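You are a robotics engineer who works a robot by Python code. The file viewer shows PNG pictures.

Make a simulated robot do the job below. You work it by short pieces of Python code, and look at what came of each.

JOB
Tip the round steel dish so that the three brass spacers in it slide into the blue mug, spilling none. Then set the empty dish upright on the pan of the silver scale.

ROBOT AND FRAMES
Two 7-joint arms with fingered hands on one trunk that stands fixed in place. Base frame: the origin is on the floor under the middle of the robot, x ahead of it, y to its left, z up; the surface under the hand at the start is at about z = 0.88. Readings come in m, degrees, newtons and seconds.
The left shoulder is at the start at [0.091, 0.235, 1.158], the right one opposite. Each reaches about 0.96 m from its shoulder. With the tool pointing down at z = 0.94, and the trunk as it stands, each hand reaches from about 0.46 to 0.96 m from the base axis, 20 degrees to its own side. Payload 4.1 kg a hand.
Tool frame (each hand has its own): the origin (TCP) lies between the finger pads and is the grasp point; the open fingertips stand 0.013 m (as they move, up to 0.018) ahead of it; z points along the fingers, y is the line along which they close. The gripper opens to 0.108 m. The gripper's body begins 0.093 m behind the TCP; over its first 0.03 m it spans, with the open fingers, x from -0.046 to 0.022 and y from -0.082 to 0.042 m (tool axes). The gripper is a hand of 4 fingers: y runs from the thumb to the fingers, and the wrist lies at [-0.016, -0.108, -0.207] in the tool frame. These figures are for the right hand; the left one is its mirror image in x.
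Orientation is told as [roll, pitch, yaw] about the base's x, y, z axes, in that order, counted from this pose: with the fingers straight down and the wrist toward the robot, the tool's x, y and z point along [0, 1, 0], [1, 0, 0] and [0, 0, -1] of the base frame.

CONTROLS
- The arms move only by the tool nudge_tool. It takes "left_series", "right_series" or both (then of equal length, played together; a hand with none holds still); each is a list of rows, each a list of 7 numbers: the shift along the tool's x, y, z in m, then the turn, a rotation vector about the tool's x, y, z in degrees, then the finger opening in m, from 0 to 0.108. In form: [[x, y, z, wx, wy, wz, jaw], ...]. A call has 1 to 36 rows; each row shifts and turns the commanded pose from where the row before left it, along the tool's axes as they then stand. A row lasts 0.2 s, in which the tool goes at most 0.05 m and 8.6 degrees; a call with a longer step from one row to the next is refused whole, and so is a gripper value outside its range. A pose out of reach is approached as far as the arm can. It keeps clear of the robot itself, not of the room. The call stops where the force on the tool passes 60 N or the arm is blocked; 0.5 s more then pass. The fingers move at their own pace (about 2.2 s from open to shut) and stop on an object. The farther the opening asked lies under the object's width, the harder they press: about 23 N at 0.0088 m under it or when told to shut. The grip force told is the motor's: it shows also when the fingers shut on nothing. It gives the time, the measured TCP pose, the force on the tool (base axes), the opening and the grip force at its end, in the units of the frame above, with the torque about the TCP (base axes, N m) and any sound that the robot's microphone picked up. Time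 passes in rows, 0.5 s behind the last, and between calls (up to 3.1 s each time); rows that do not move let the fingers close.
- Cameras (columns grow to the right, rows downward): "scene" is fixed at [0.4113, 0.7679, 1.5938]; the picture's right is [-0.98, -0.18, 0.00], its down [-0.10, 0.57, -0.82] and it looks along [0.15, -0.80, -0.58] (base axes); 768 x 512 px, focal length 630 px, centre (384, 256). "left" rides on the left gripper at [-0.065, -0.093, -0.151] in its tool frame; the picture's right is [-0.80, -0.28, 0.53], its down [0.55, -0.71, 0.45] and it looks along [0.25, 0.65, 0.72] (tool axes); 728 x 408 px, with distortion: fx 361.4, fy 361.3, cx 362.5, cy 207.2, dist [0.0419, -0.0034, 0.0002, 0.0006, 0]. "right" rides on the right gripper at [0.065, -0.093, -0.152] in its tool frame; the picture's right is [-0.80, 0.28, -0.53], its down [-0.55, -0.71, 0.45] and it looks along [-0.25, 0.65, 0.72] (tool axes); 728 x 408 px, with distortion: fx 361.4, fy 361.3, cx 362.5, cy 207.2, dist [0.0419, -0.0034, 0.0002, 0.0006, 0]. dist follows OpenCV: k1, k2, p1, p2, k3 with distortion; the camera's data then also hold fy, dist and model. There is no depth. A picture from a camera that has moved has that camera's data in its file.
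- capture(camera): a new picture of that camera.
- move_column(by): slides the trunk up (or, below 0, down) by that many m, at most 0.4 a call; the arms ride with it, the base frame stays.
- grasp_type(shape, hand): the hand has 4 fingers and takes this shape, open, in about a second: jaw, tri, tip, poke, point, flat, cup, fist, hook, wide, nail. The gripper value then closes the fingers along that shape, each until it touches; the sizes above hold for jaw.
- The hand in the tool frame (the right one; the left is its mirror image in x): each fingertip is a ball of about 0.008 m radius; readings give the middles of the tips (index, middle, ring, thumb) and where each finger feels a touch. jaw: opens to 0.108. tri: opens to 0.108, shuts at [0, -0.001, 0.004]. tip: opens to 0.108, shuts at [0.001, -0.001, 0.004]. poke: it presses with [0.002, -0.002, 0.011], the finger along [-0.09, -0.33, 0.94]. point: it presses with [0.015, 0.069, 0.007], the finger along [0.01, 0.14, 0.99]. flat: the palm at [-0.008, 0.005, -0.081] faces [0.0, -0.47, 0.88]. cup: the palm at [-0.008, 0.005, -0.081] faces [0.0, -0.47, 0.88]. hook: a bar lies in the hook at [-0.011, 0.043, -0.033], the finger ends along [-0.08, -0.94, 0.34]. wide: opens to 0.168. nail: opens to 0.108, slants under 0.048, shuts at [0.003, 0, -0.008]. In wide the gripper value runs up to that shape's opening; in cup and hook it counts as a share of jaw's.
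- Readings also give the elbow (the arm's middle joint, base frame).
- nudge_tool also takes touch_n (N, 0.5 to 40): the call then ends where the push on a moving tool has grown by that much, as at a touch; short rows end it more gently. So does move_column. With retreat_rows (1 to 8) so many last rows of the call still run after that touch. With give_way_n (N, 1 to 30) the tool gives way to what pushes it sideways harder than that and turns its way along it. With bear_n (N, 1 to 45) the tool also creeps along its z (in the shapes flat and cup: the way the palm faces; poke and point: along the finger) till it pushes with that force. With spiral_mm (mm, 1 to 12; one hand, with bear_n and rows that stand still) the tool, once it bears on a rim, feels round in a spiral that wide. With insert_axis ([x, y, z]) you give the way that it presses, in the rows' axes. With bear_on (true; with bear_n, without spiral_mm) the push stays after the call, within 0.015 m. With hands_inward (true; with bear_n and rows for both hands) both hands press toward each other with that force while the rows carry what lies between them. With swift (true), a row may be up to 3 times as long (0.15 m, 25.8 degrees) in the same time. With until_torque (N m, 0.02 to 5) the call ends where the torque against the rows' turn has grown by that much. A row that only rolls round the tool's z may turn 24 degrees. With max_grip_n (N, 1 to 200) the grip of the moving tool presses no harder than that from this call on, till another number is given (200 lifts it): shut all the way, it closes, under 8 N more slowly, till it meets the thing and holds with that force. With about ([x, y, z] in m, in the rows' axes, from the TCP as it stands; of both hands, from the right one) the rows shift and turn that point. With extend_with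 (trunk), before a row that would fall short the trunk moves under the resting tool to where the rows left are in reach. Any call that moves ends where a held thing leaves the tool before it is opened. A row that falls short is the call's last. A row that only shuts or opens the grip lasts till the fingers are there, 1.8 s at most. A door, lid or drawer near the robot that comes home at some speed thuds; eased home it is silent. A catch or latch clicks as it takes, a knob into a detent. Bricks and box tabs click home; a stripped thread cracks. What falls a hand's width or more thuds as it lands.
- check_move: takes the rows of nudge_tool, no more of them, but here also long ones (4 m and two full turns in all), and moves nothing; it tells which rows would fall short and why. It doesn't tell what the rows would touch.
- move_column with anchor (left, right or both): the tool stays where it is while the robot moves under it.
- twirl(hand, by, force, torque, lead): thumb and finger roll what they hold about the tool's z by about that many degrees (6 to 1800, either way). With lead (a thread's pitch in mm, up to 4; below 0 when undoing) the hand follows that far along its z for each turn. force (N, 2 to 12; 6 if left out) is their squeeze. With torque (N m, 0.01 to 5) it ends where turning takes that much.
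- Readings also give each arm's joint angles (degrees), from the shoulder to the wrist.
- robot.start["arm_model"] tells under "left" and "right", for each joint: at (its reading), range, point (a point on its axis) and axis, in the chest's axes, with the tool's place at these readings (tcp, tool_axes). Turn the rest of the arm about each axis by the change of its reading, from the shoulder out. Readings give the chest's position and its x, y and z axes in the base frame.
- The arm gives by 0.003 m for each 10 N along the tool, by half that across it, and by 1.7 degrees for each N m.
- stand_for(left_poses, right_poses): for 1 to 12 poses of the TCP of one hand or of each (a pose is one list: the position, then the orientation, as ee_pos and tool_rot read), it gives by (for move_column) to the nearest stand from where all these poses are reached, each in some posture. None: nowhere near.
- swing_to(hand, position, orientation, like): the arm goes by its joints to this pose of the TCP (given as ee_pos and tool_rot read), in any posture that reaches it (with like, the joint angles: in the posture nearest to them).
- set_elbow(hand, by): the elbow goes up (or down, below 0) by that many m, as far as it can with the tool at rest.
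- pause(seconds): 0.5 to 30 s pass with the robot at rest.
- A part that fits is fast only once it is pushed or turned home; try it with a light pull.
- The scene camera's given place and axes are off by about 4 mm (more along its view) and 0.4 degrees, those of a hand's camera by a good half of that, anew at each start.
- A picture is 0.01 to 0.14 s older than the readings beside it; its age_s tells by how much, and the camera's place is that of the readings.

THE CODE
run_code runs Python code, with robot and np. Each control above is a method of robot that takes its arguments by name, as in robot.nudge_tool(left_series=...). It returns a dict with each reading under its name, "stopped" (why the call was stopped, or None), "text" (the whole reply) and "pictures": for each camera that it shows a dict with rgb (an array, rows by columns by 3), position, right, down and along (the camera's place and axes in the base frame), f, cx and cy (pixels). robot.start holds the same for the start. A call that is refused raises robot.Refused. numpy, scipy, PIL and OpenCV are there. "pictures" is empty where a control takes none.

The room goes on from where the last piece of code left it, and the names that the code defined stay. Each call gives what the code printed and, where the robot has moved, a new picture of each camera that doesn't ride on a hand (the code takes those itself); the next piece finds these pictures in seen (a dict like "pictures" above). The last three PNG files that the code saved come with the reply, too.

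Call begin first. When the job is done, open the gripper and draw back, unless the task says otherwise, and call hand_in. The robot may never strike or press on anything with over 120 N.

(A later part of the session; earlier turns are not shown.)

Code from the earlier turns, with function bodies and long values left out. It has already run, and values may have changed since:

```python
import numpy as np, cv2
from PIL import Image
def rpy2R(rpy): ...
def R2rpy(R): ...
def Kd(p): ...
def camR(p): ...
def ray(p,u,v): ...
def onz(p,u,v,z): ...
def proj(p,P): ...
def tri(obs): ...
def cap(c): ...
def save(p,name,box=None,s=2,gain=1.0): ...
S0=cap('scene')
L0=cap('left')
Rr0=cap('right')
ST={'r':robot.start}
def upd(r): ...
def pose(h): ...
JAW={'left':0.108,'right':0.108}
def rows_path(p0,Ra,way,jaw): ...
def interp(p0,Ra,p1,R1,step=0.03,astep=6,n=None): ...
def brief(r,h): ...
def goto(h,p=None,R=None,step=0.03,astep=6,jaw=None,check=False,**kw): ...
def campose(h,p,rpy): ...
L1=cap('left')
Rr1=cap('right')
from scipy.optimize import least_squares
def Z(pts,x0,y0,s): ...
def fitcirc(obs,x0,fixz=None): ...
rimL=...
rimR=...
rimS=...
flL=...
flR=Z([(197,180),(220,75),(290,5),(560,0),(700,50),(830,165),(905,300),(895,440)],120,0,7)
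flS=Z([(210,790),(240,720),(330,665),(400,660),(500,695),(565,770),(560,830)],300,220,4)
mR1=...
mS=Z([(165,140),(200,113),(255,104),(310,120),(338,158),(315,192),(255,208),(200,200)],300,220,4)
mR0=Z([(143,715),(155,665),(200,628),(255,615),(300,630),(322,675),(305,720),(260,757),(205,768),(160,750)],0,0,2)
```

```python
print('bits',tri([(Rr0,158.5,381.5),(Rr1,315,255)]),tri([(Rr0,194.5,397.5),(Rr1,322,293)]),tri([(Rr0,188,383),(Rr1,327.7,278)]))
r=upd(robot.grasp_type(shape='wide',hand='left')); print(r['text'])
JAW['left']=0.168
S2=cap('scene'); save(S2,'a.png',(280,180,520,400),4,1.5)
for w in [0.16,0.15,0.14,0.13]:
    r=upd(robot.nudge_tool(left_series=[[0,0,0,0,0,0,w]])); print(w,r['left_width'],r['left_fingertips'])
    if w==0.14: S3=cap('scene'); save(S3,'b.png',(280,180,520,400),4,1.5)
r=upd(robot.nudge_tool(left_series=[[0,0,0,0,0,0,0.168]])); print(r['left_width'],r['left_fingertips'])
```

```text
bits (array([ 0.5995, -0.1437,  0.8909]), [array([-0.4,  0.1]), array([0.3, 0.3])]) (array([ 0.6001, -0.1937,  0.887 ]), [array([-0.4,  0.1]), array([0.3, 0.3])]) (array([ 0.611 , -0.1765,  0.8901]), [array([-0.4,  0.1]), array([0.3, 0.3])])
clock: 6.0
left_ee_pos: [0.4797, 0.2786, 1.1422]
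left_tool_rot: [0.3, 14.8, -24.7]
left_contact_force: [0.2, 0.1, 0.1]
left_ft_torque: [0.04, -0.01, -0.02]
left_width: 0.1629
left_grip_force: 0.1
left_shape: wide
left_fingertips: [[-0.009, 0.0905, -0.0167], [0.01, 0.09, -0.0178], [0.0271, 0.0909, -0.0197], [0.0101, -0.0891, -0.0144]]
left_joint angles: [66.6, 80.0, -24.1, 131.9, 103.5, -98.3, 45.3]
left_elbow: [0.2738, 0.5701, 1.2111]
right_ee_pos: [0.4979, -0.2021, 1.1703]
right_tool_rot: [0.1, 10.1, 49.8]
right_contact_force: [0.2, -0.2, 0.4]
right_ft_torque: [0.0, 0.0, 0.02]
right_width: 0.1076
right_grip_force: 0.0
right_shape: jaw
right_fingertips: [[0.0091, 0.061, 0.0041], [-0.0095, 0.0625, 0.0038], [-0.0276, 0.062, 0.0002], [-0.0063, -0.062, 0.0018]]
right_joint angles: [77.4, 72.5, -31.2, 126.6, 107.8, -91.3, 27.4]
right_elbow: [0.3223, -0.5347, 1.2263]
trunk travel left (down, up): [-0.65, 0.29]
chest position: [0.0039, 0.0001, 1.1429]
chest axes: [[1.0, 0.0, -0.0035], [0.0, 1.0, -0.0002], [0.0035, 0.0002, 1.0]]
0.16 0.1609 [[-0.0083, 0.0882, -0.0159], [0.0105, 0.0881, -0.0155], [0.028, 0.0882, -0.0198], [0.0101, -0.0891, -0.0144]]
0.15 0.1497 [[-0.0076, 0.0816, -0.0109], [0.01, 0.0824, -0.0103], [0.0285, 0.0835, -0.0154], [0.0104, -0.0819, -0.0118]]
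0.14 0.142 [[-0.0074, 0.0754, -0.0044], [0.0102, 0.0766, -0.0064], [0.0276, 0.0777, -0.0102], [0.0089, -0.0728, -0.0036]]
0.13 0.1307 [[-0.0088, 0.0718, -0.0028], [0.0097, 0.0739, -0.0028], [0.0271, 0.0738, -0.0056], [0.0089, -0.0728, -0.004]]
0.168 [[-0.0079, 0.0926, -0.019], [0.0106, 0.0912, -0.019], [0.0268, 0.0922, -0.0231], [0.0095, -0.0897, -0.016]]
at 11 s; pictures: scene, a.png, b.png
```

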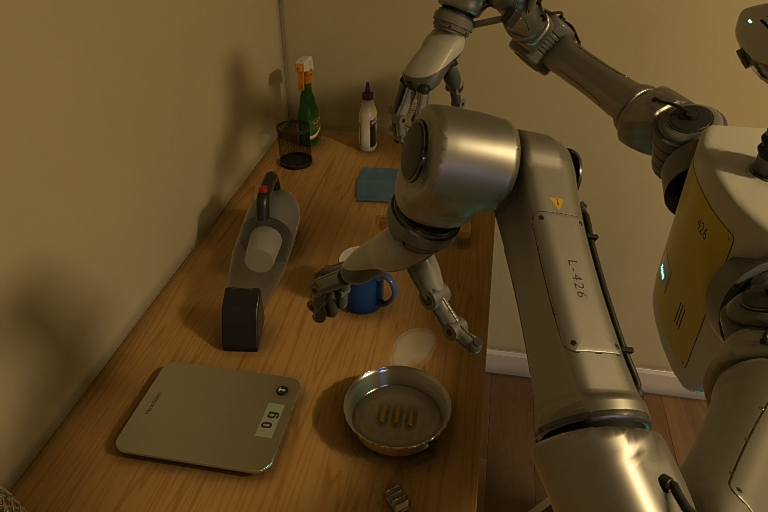

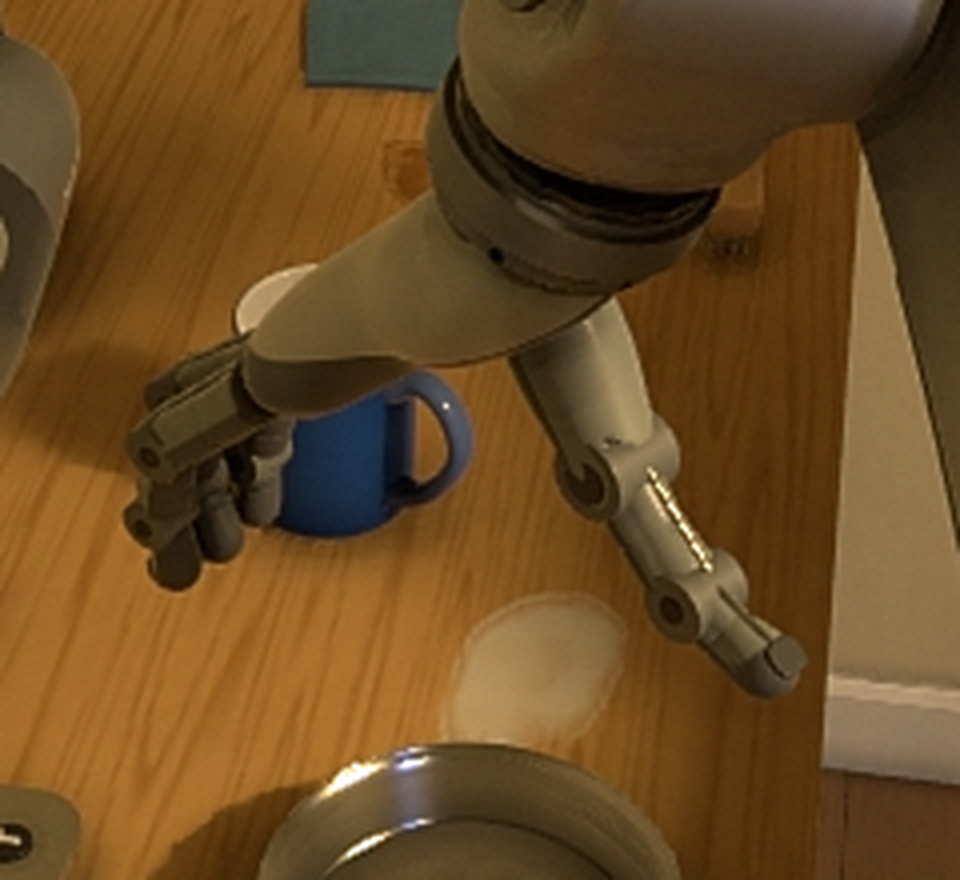

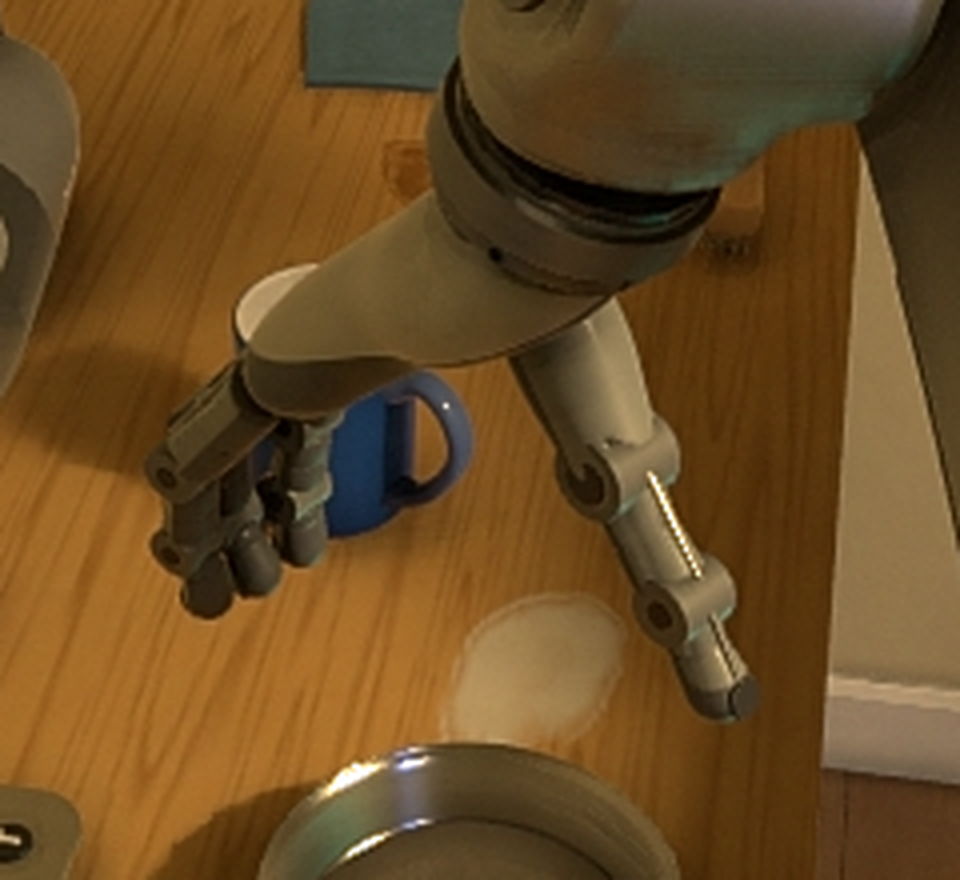

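```python
r=upd(robot.grasp_type(shape='jaw',hand='left')); JAW['left']=0.108
goto('left',[0.56,0.30,1.16],[-25,0,-5],jaw=0.04)
r=upd(robot.nudge_tool(left_series=[[0,0,0,0,0,0,0.04]])); print(r['left_width'],r['left_fingertips'])
S2=cap('scene'); c=proj(S2,pose('left')[0])[0]; box=(int(c[0]-90),int(c[1]-150),int(c[0]+110),int(c[1]+40)); save(S2,'a.png',box,5,1.7)
r=upd(robot.nudge_tool(left_series=[[0,0,0,0,0,0,0.003]])); print(r['left_width'],r['left_fingertips'])
r=upd(robot.pause(seconds=0.5)); print(r['left_width'],r['left_fingertips'])
S2=cap('scene'); save(S2,'b.png',box,5,1.7)
save(cap('left'),'l.png',gain=1.4)
JAW['left']=0.003
```

```text
left stop: None pos [0.559, 0.2993, 1.1594] rot [-25.1, 0.1, -5.2] F [-0.9, -0.4, 0.4] T [0.0, 0.0, 0.02] w 0.0396 g 0.0 q [47.9, 85.8, -13.7, 124.3, 96.3, -72.8, 57.6] elb [0.2125, 0.5976, 1.1827]
0.0399 [[-0.0094, 0.0273, 0.0048], [0.01, 0.0288, 0.0036], [0.0272, 0.0303, 0.0006], [0.0021, -0.0282, 0.0031]]
0.0031 [[-0.0087, 0.0099, 0.0035], [0.0102, 0.0083, 0.004], [0.0265, 0.0092, 0.0002], [-0.0011, -0.0094, 0.0026]]
0.0022 [[-0.0087, 0.0099, 0.0035], [0.0102, 0.0083, 0.004], [0.0265, 0.0092, 0.0002], [-0.0011, -0.0094, 0.0026]]
at 17 s; pictures: scene, a.png, b.png, l.png
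```

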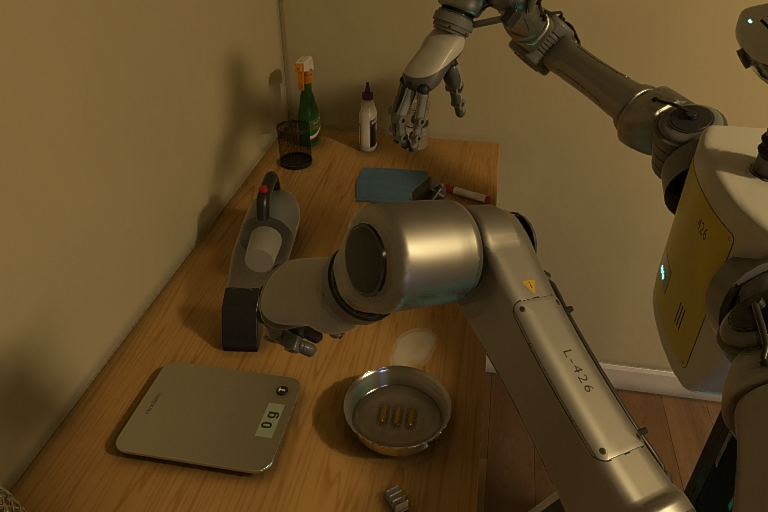

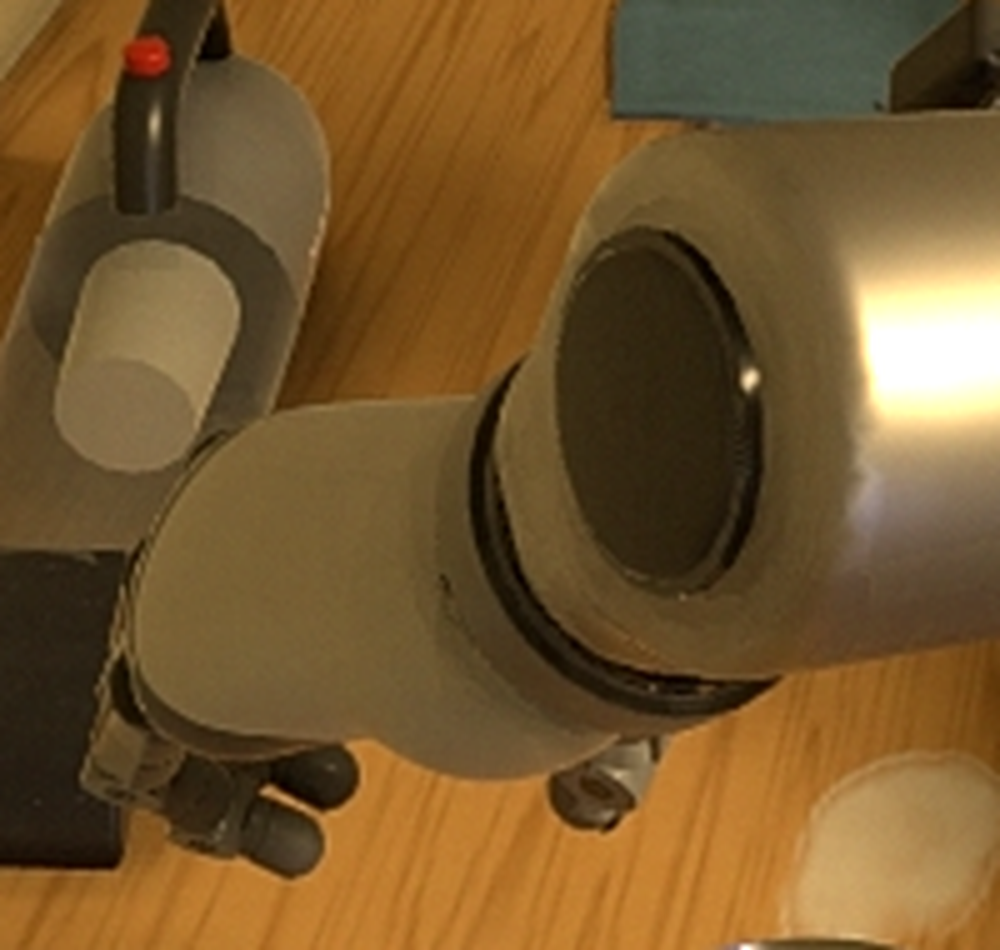

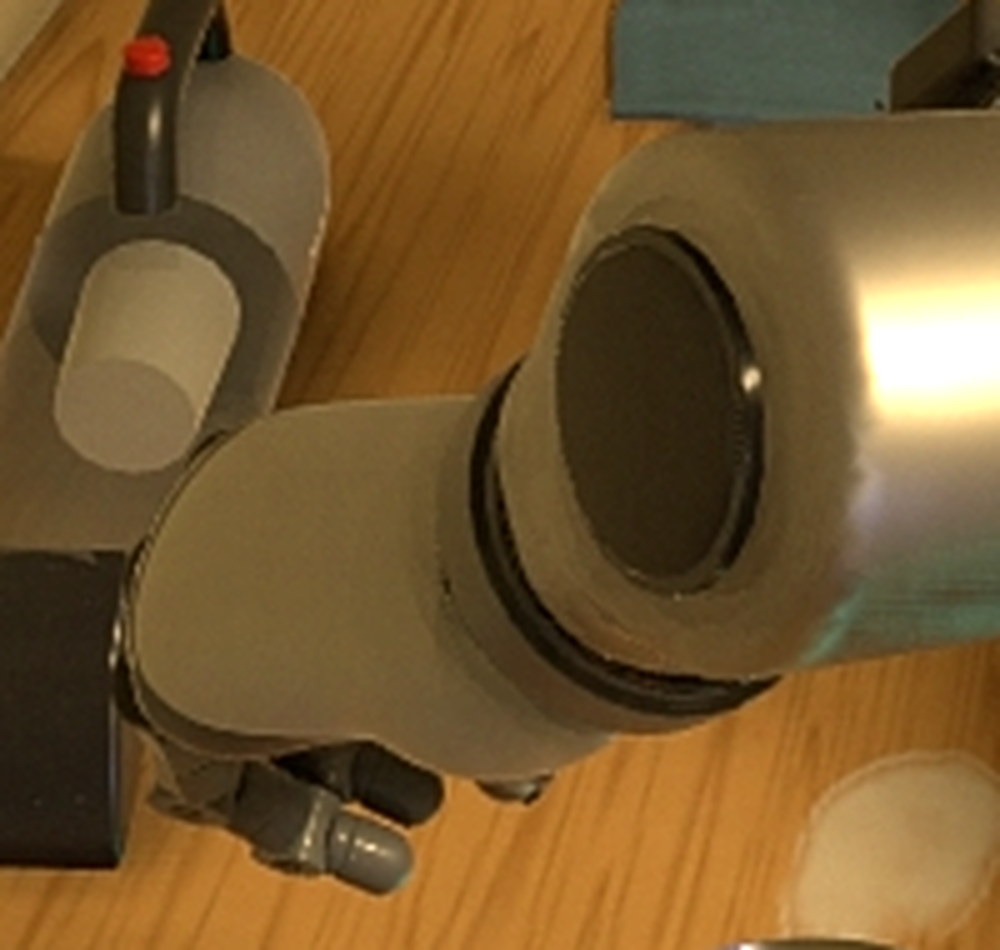

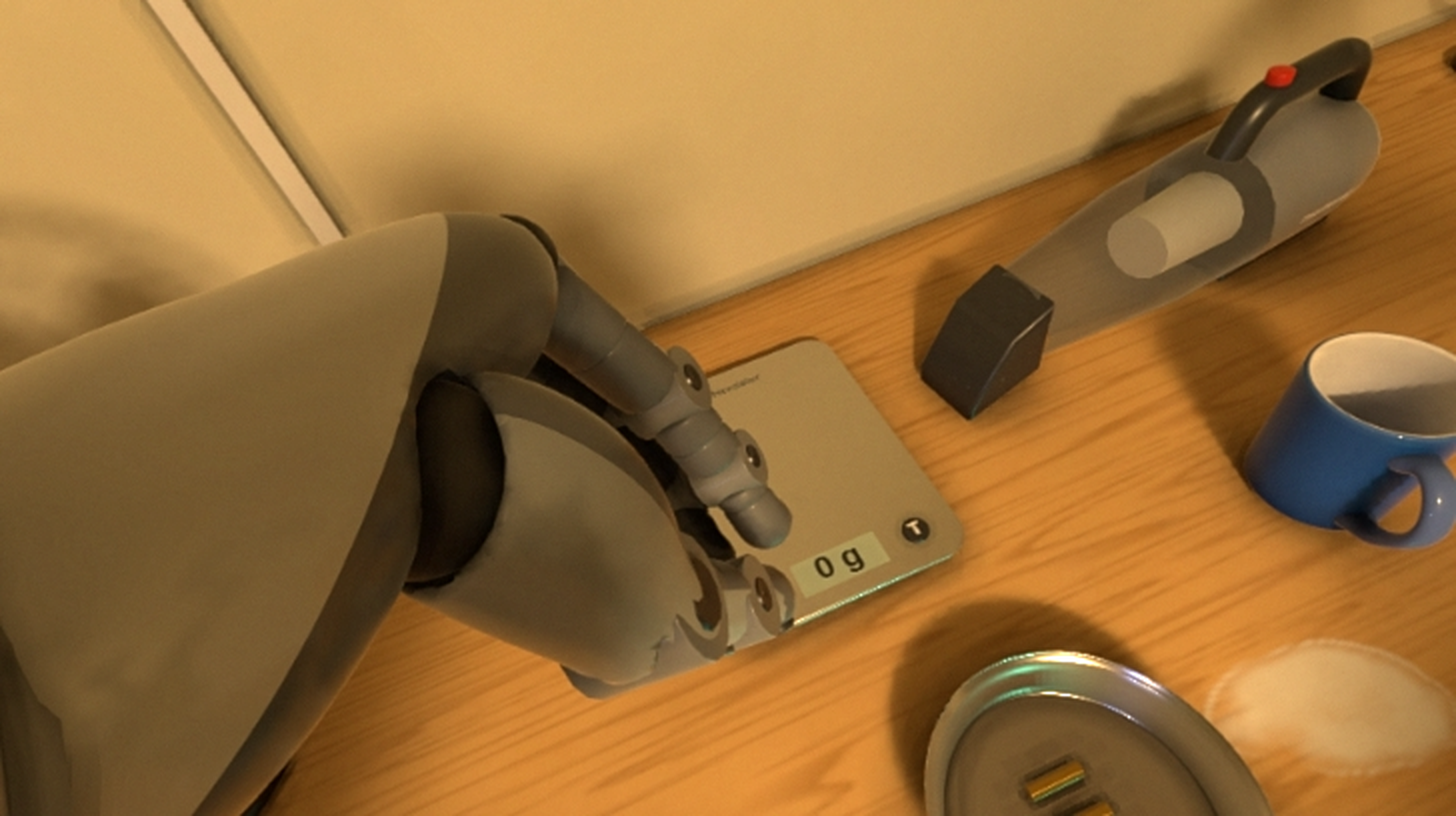

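```python
goto('left',[0.58,0.36,1.19],[22,0,5])
S2=cap('scene'); c=proj(S2,pose('left')[0])[0]; box=(int(c[0]-90),int(c[1]-150),int(c[0]+110),int(c[1]+40)); save(S2,'a.png',box,5,1.7)
p,R=pose('left'); print(proj(S2,[p,p+R[:,2]*-0.05,p+R[:,1]*0.05]),box)
r=upd(robot.nudge_tool(left_series=[[0,0,0,0,0,0,0.03]])); print(r['left_width'],r['left_fingertips'])
S2=cap('scene'); save(S2,'b.png',box,5,1.7); JAW['left']=0.03
```

```text
left stop: None pos [0.5802, 0.3602, 1.1908] rot [21.9, 0.0, 5.0] F [-0.8, -0.1, 0.1] T [0.01, 0.02, -0.01] w 0.0022 g 0.0 q [84.7, 80.0, -51.4, 124.7, 72.2, -106.0, 54.7] elb [0.2901, 0.5478, 1.2579]
[[283.5175 343.7841]
 [283.3994 292.063 ]
 [230.8302 340.3662]] (193, 193, 393, 383)
0.0286 [[-0.0088, 0.0218, 0.0036], [0.0101, 0.0234, 0.0037], [0.0269, 0.0228, 0.0003], [0.0009, -0.0227, 0.0024]]
at 21 s; pictures: scene, a.png, b.png
```

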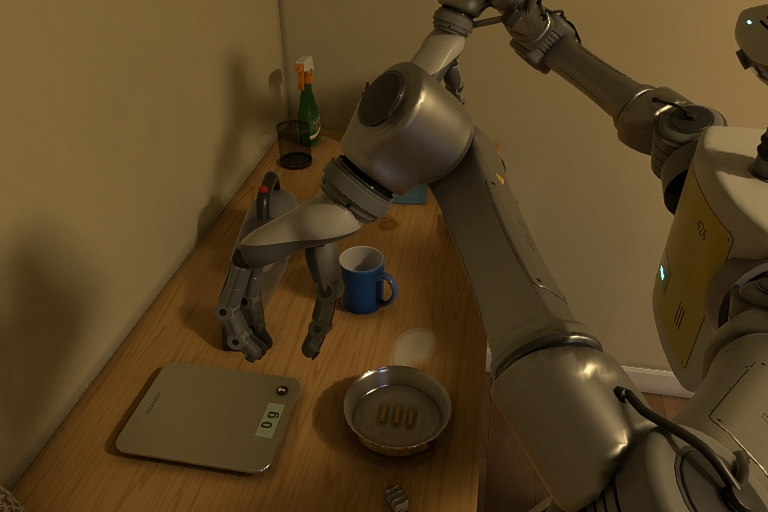

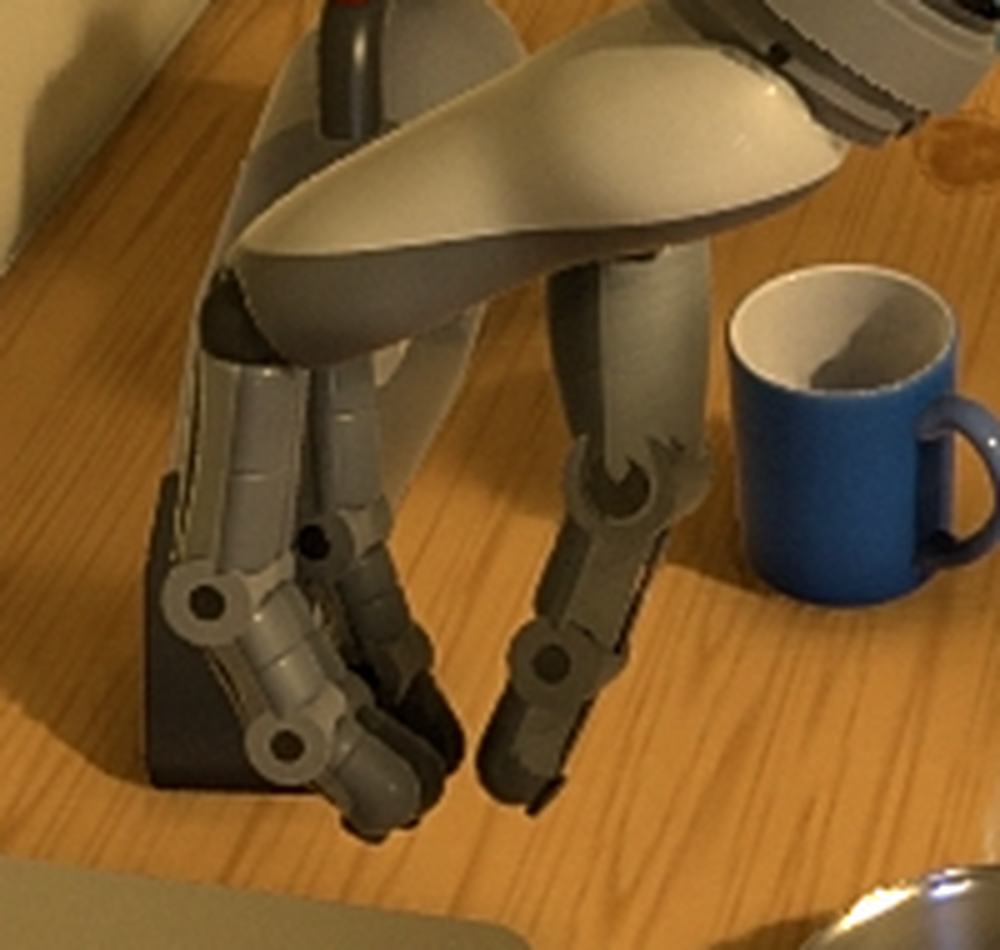

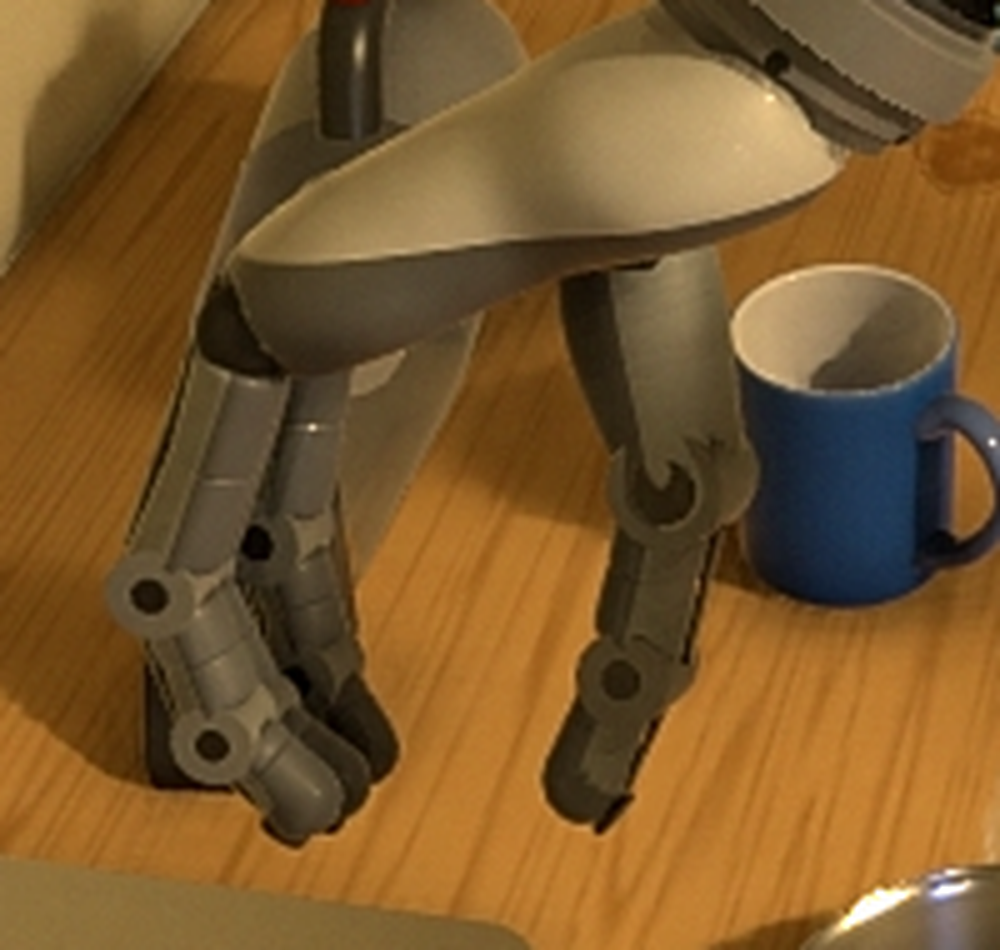

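```python
def chk(h,poses,step=0.2,astep=25):
    p0,Ra=pose(h); way=[]; p,R=p0,Ra
    for q,rp in poses:
        R1=rpy2R(rp) if np.shape(rp)==(3,) else rp
        way+=interp(p,R,np.array(q,float),R1,step,astep); p,R=np.array(q,float),R1
    r=robot.check_move(**{h+'_series':rows_path(p0,Ra,way,JAW[h])}); print(len(way),r['text'])
chk('left',[([0.57,0.18,1.02],[0,30,0]),([0.57,0.18,0.91],[0,30,0]),([0.57,0.18,1.03],[0,30,0]),([0.70,-0.18,1.04],[0,30,-45]),([0.68,-0.16,1.10],[0,-10,-45]),([0.62,-0.10,1.13],[0,-60,-45]),([0.59,-0.07,1.13],[0,-85,-45])])
chk('left',[([0.57,0.18,1.02],[0,30,-45]),([0.77,0.15,1.0],[0,30,-90]),([0.77,0.15,0.92],[0,30,-90])])
chk('left',[([0.57,0.18,1.02],[0,30,-45]),([0.80,0.16,1.0],[0,30,-60]),([0.80,0.16,0.92],[0,30,-60])])
```

```text
12 left hand would fall short: row 6 (row 6: the arm is stretched; short by 0.032 m and 4.0 degrees; another posture of the arm reaches the last pose; with extend_with the robot looks for a place from which the rows are in reach)
left fingertips at the last pose, as now bent (base frame): [[0.587, -0.081, 1.152], [0.6, -0.068, 1.153], [0.61, -0.053, 1.153], [0.59, -0.071, 1.107]]
6 every row is in reach
left fingertips at the last pose, as now bent (base frame): [[0.76, 0.133, 0.907], [0.779, 0.132, 0.906], [0.796, 0.13, 0.91], [0.77, 0.171, 0.93]]
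6 left hand would fall short: row 5 (row 5: the arm is stretched; short by 0.003 m and 0.0 degrees; another posture of the arm reaches the last pose; with extend_with the robot looks for a place from which the rows are in reach)
left fingertips at the last pose, as now bent (base frame): [[0.8, 0.14, 0.907], [0.817, 0.149, 0.906], [0.832, 0.156, 0.91], [0.789, 0.179, 0.93]]
at 21 s; pictures: scene
```

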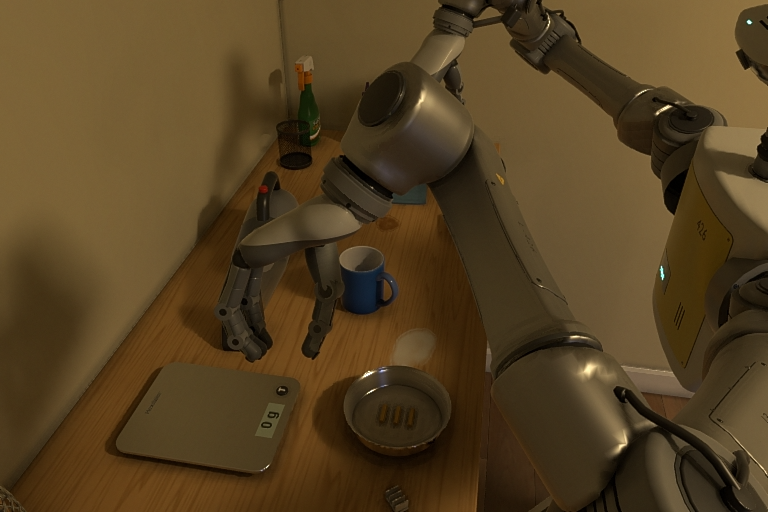

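```python
goto('left',[0.585,0.18,1.06],[0,30,0],jaw=0.022)
goto('left',[0.585,0.075,0.945],[0,30,0])
La=cap('left'); save(La,'l.png',gain=1.4)
r=goto('left',[0.585,0.075,0.895],[0,30,0],step=0.002,touch_n=2.0)
print(r['text'])
p,R=pose('left'); print([p+R@np.array(t) for t in r['left_fingertips']])
Lb=cap('left');Rb=cap('right');Sb=cap('scene'); save(Rb,'r.png',gain=1.9)
tipsb=[p+R@np.array(t) for t in r['left_fingertips']]
goto('left',[0.585,0.075,0.96],[0,30,0])
```

```text
left stop: None pos [0.5846, 0.1801, 1.0617] rot [-0.1, 30.0, -0.1] F [-0.1, 1.4, 0.4] T [0.03, 0.02, -0.04] w 0.0228 g 0.0 q [85.0, 60.4, -60.2, 111.0, 95.9, -97.2, 69.2] elb [0.3912, 0.4678, 1.2309]
left stop: None pos [0.5854, 0.0747, 0.9441] rot [0.0, 30.0, -0.1] F [-0.3, -0.4, 0.4] T [0.0, 0.02, 0.01] w 0.0232 g 0.1 q [79.3, 45.5, -67.7, 110.2, 82.8, -91.0, 79.8] elb [0.4406, 0.4024, 1.1601]
left stop: stopped in row 24 (left hand): the force on the tool changed by as much as was asked; the commanded pose now lies on the row's line, as far along as the tool got pos [0.5866, 0.0733, 0.8997] rot [-0.2, 29.9, -0.2] F [0.5, -0.5, 1.3] T [0.05, -0.05, 0.0] w 0.0211 g 0.1 q [77.5, 45.0, -71.0, 109.9, 79.7, -87.6, 79.9] elb [0.4382, 0.4005, 1.1363]
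clock: 30.8
left_ee_pos: [0.5866, 0.0733, 0.8997]
left_tool_rot: [-0.2, 29.9, -0.2]
left_contact_force: [0.5, -0.5, 1.3]
left_ft_torque: [0.05, -0.05, 0.0]
left_width: 0.0211
left_grip_force: 0.1
left_shape: jaw
left_fingertips: [[-0.0078, 0.0179, 0.0037], [0.0102, 0.0189, 0.0052], [0.027, 0.0187, 0.0004], [0.0014, -0.0199, 0.0037]]
left_touch: [[-0.0039, 0.0183, 0.0136], -, -, -]
left_joint angles: [77.5, 45.0, -71.0, 109.9, 79.7, -87.6, 79.9]
left_elbow: [0.4382, 0.4005, 1.1363]
right_ee_pos: [0.4994, -0.2021, 1.1698]
right_tool_rot: [0.1, 10.0, 49.8]
right_contact_force: [0.4, -0.7, 0.1]
right_ft_torque: [0.02, -0.01, 0.02]
right_width: 0.1076
right_grip_force: 0.0
right_shape: jaw
right_fingertips: [[0.0091, 0.061, 0.0041], [-0.0095, 0.0625, 0.0038], [-0.0276, 0.062, 0.0002], [-0.0063, -0.062, 0.0018]]
right_joint angles: [78.5, 72.8, -31.9, 126.3, 108.4, -91.1, 27.3]
right_elbow: [0.3225, -0.5313, 1.2281]
left joints allow a turn about the tool's z of: [140.0, -120.0]
trunk travel left (down, up): [-0.645, 0.295]
chest position: [0.005, -0.0016, 1.1389]
chest axes: [[1.0, 0.0, -0.0042], [0.0, 1.0, 0.0008], [0.0042, -0.0008, 1.0]]
stopped in row 24 (left hand): the force on the tool changed by as much as was asked; the commanded pose now lies on the row's line, as far along as the tool got
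[array([0.6003, 0.0654, 0.8876]), array([0.6004, 0.0834, 0.8857]), array([0.6027, 0.1002, 0.8899]), array([0.5675, 0.0748, 0.9064])]
left stop: None pos [0.5833, 0.0749, 0.9602] rot [0.5, 30.0, 0.7] F [-1.0, 0.3, 0.1] T [0.03, 0.02, 0.04] w 0.0218 g 0.1 q [82.1, 46.5, -67.4, 110.4, 85.8, -92.2, 80.4] elb [0.4369, 0.3972, 1.1701]
at 32 s; pictures: scene, l.png, r.png
```

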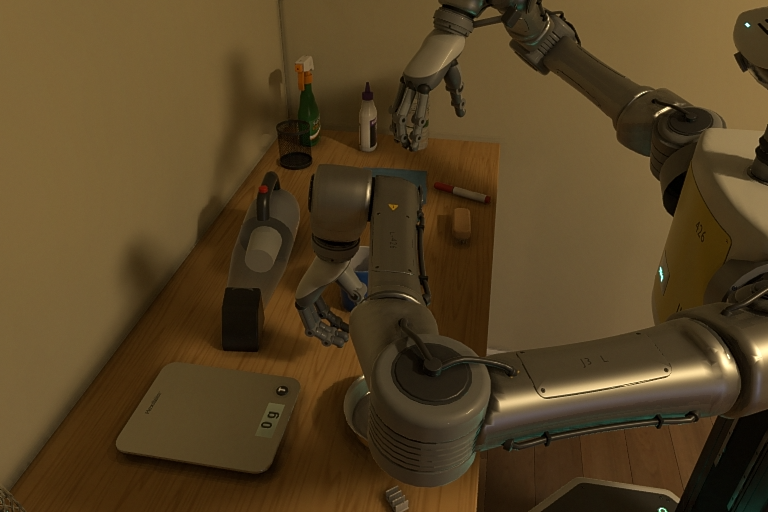

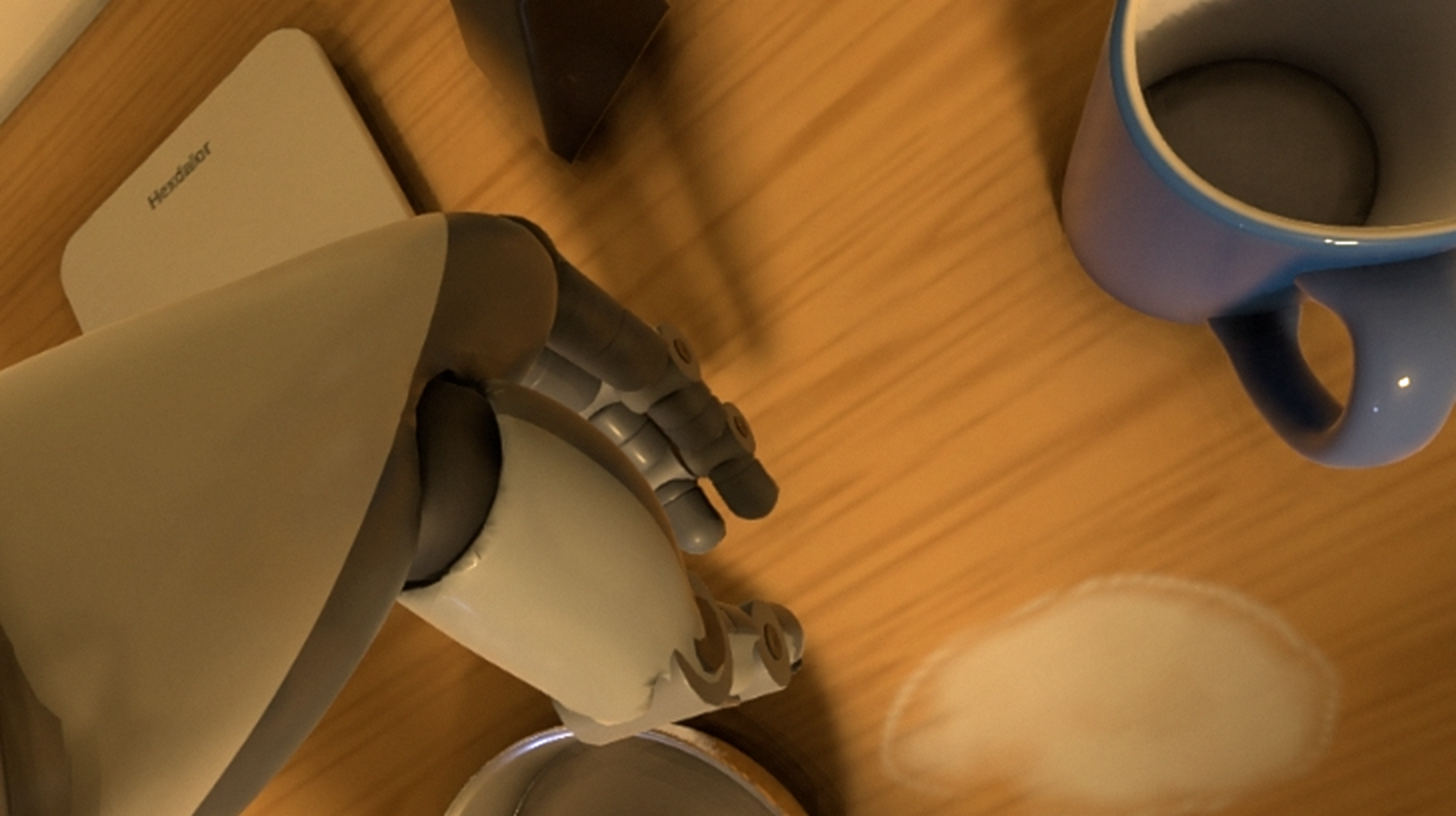

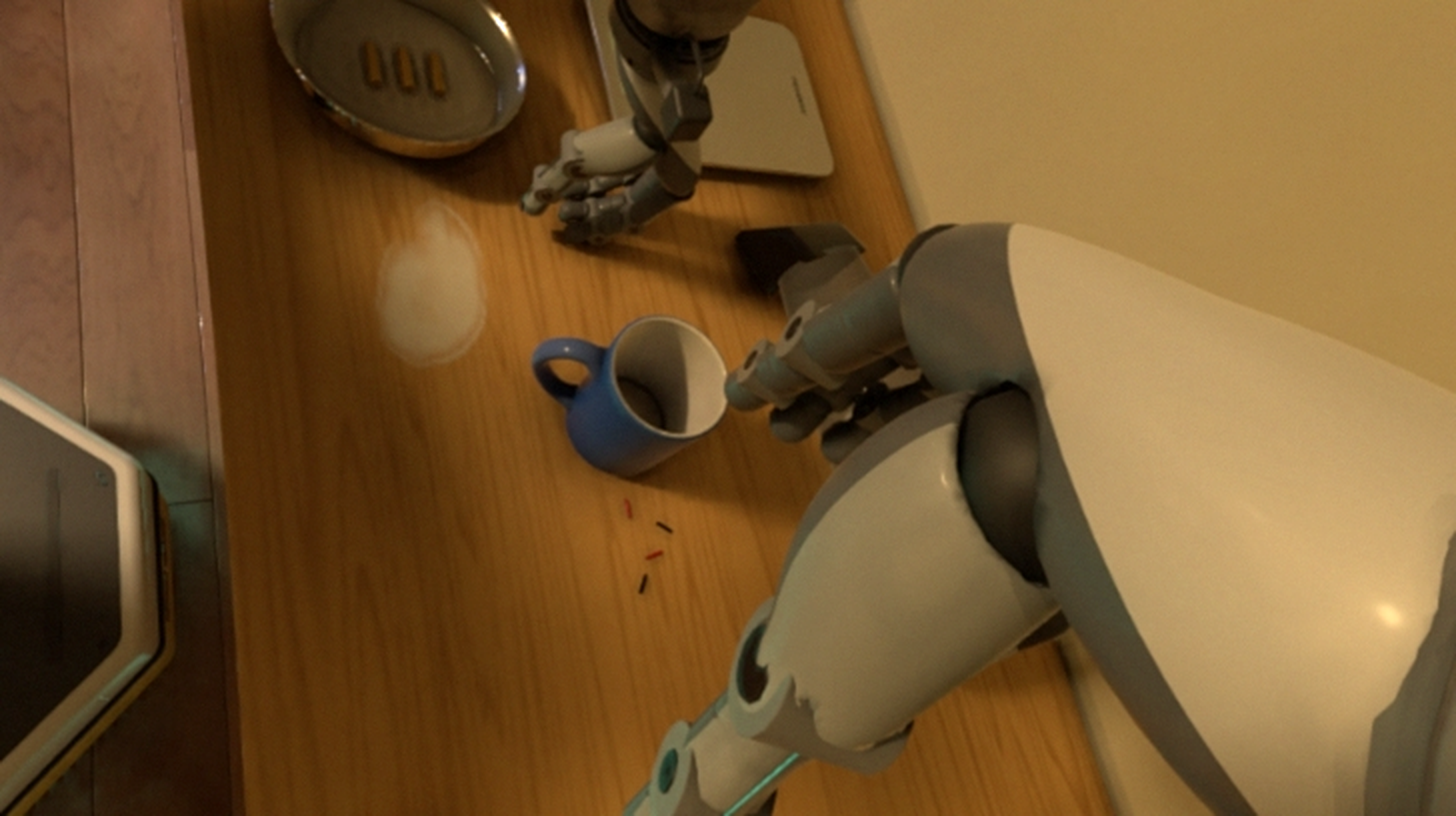

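```python
from PIL import ImageDraw
def circ(c,r,n=72,R=np.eye(3)):
    t=np.linspace(0,2*np.pi,n); return np.array(c)+(R@np.array([r*np.cos(t),r*np.sin(t),0*t])).T
def over(p,name,box,s,gain,pts=(),curves=(),balls=()):
    a=np.clip(p['rgb'].astype(float)*gain,0,255).astype(np.uint8)
    im=Image.fromarray(a).crop(box); im=im.resize((int(im.width*s),int(im.height*s)),Image.LANCZOS); d=ImageDraw.Draw(im)
    f=lambda P:(proj(p,P)+0.5-np.array(box[:2]))*s-0.5
    for P in pts:
        u,v=f(P)[0]; d.line([u-5,v,u+5,v],fill='cyan'); d.line([u,v-5,u,v+5],fill='cyan')
    for P in balls:
        u,v=f(P)[0]; rr=0.008*p['f']/((P-p['position'])@p['along'])*s; d.ellipse([u-rr,v-rr,u+rr,v+rr],outline='lime')
    for i,C in enumerate(curves):
        q=f(C)
        for u,v in q: d.ellipse([u-1.2,v-1.2,u+1.2,v+1.2],fill=['red','yellow','cyan','magenta','lime'][i%5])
    im.save(name)
cs=[circ([0.5,0.1775,0.922],0.075),circ([0.5,0.1775,0.879],0.064)]
over(Rb,'r.png',(120,0,380,150),5,2.2,balls=tipsb,curves=cs)
over(Lb,'l.png',(200,180,500,408),4,1.5,balls=tipsb,curves=cs)
over(S0,'s.png',(320,350,480,480),7,1.6,curves=cs)
```

```text
at 32 s; pictures: r.png, l.png, s.png
```

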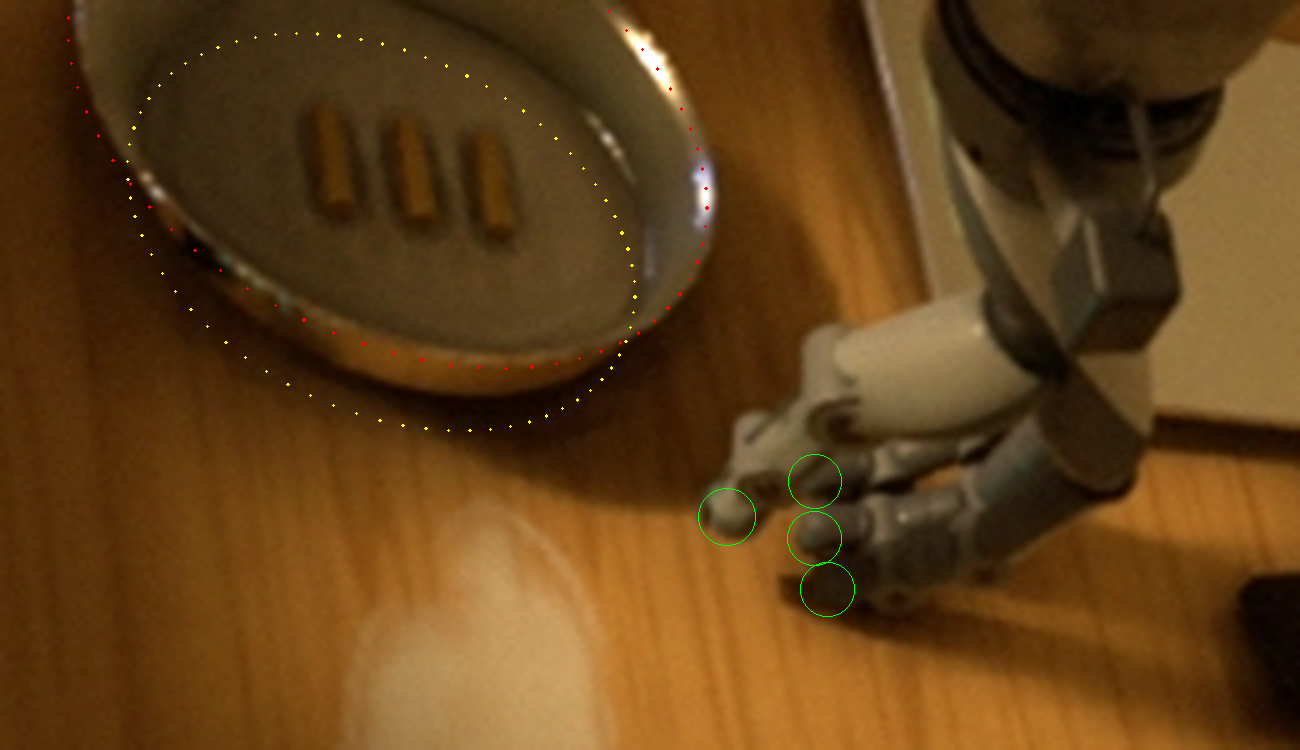

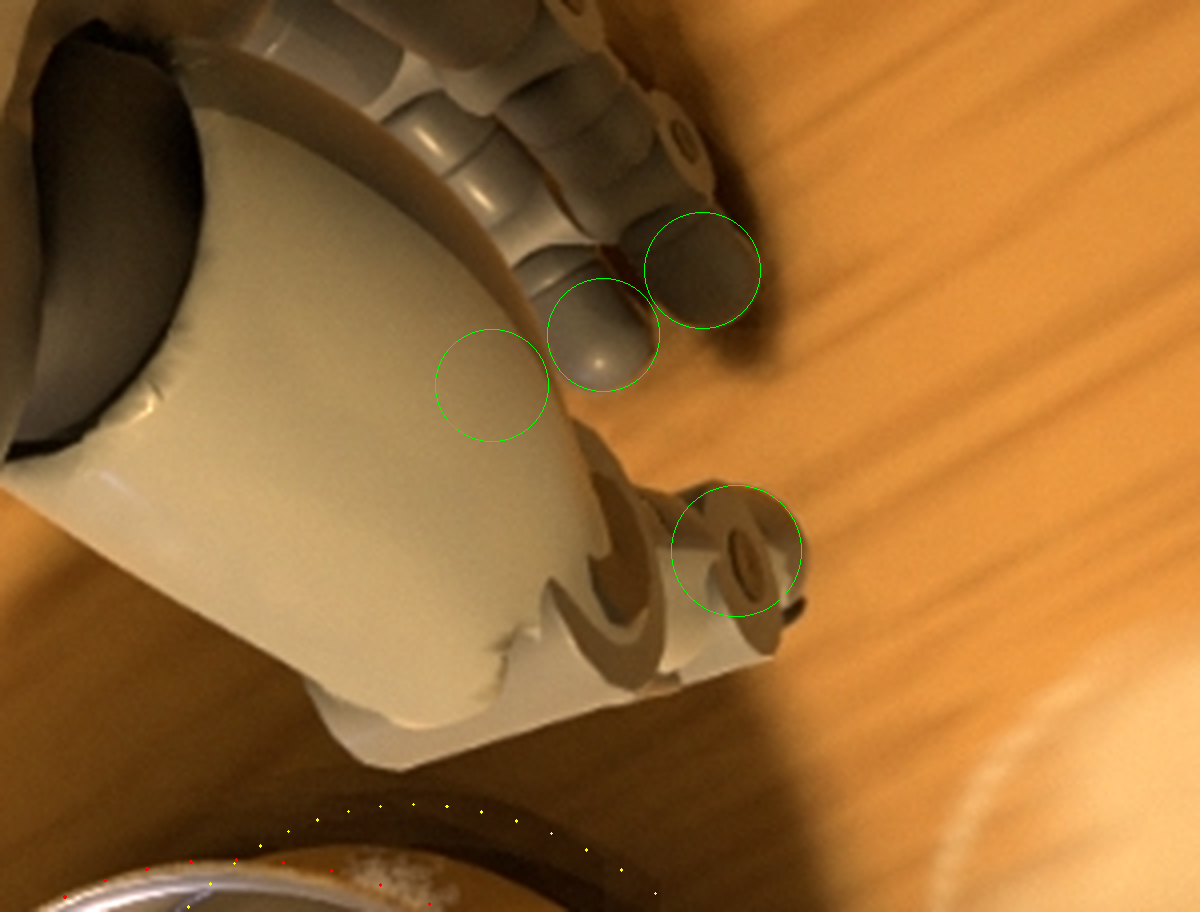

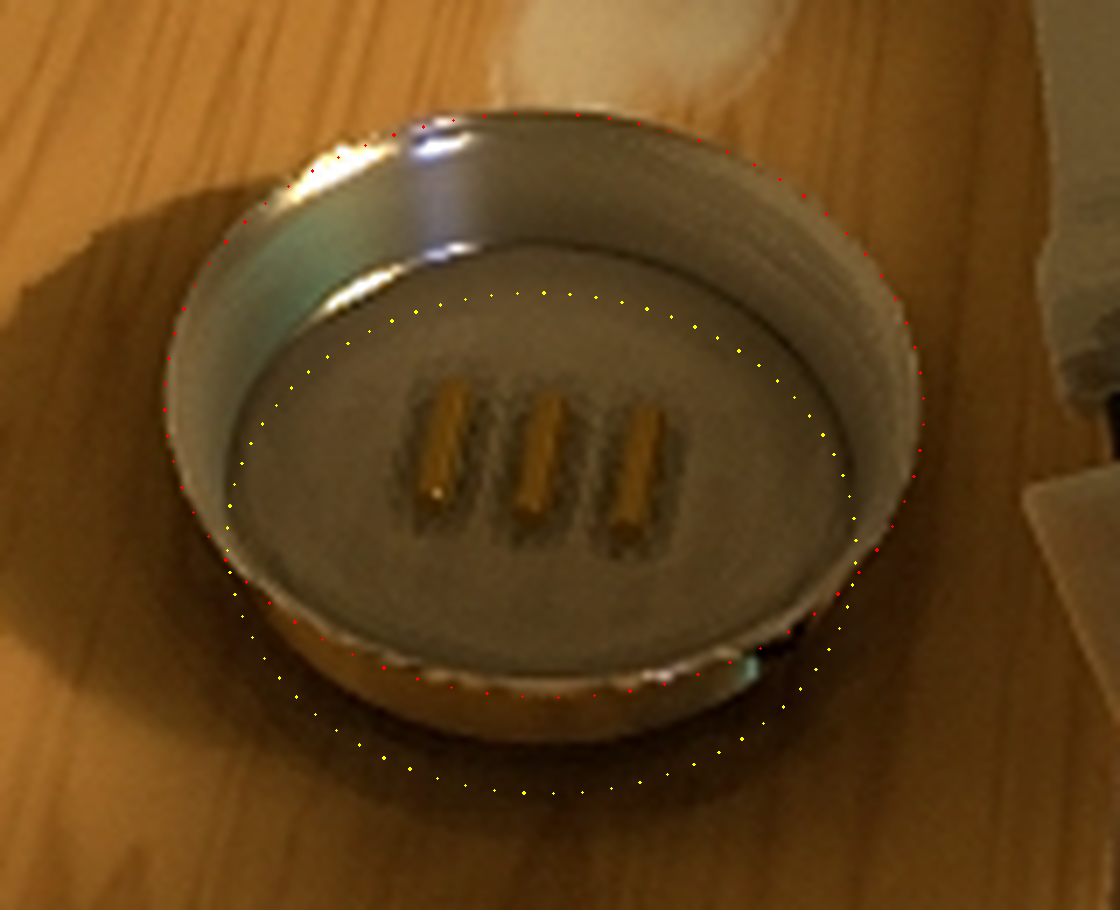

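```python
def tips(h='left'):
    p,R=pose(h); return [p+R@np.array(t) for t in ST['r'][h+'_fingertips']]
goto('left',[0.583,0.177,0.965],[0,30,0],jaw=0.03)
goto('right',[0.52,-0.13,1.15],[0,0,68])
goto('left',[0.581,0.177,0.952],[0,30,0])
Lc=cap('left');Rc=cap('right')
cs=[circ([0.5,0.1775,0.922],0.075),circ([0.5,0.178,0.8946],0.0632)]
over(Lc,'l.png',(200,200,560,408),4,1.5,balls=tips(),curves=cs)
over(Rc,'r.png',(0,0,728,408),2,2.2,balls=tips(),curves=cs)
```

```text
left stop: None pos [0.583, 0.1775, 0.9647] rot [-0.1, 29.9, -0.1] F [0.6, 0.0, 0.3] T [0.02, -0.01, -0.01] w 0.0275 g 0.1 q [77.4, 59.1, -64.4, 114.2, 87.2, -90.7, 70.7] elb [0.3932, 0.4751, 1.1733]
right stop: None pos [0.5211, -0.1292, 1.1497] rot [0.0, 0.2, 68.0] F [0.5, -0.3, 0.6] T [-0.06, 0.0, -0.01] w 0.1076 g 0.0 q [74.2, 63.5, -30.7, 124.7, 105.0, -81.9, 13.3] elb [0.3614, -0.5016, 1.1861]
left stop: None pos [0.5798, 0.1764, 0.9541] rot [-0.1, 29.9, -0.1] F [0.7, 0.9, 0.3] T [0.02, 0.02, -0.01] w 0.0275 g 0.1 q [77.2, 59.3, -65.9, 115.3, 86.5, -89.4, 71.6] elb [0.39, 0.4712, 1.1723]
at 36 s; pictures: scene, l.png, r.png
```

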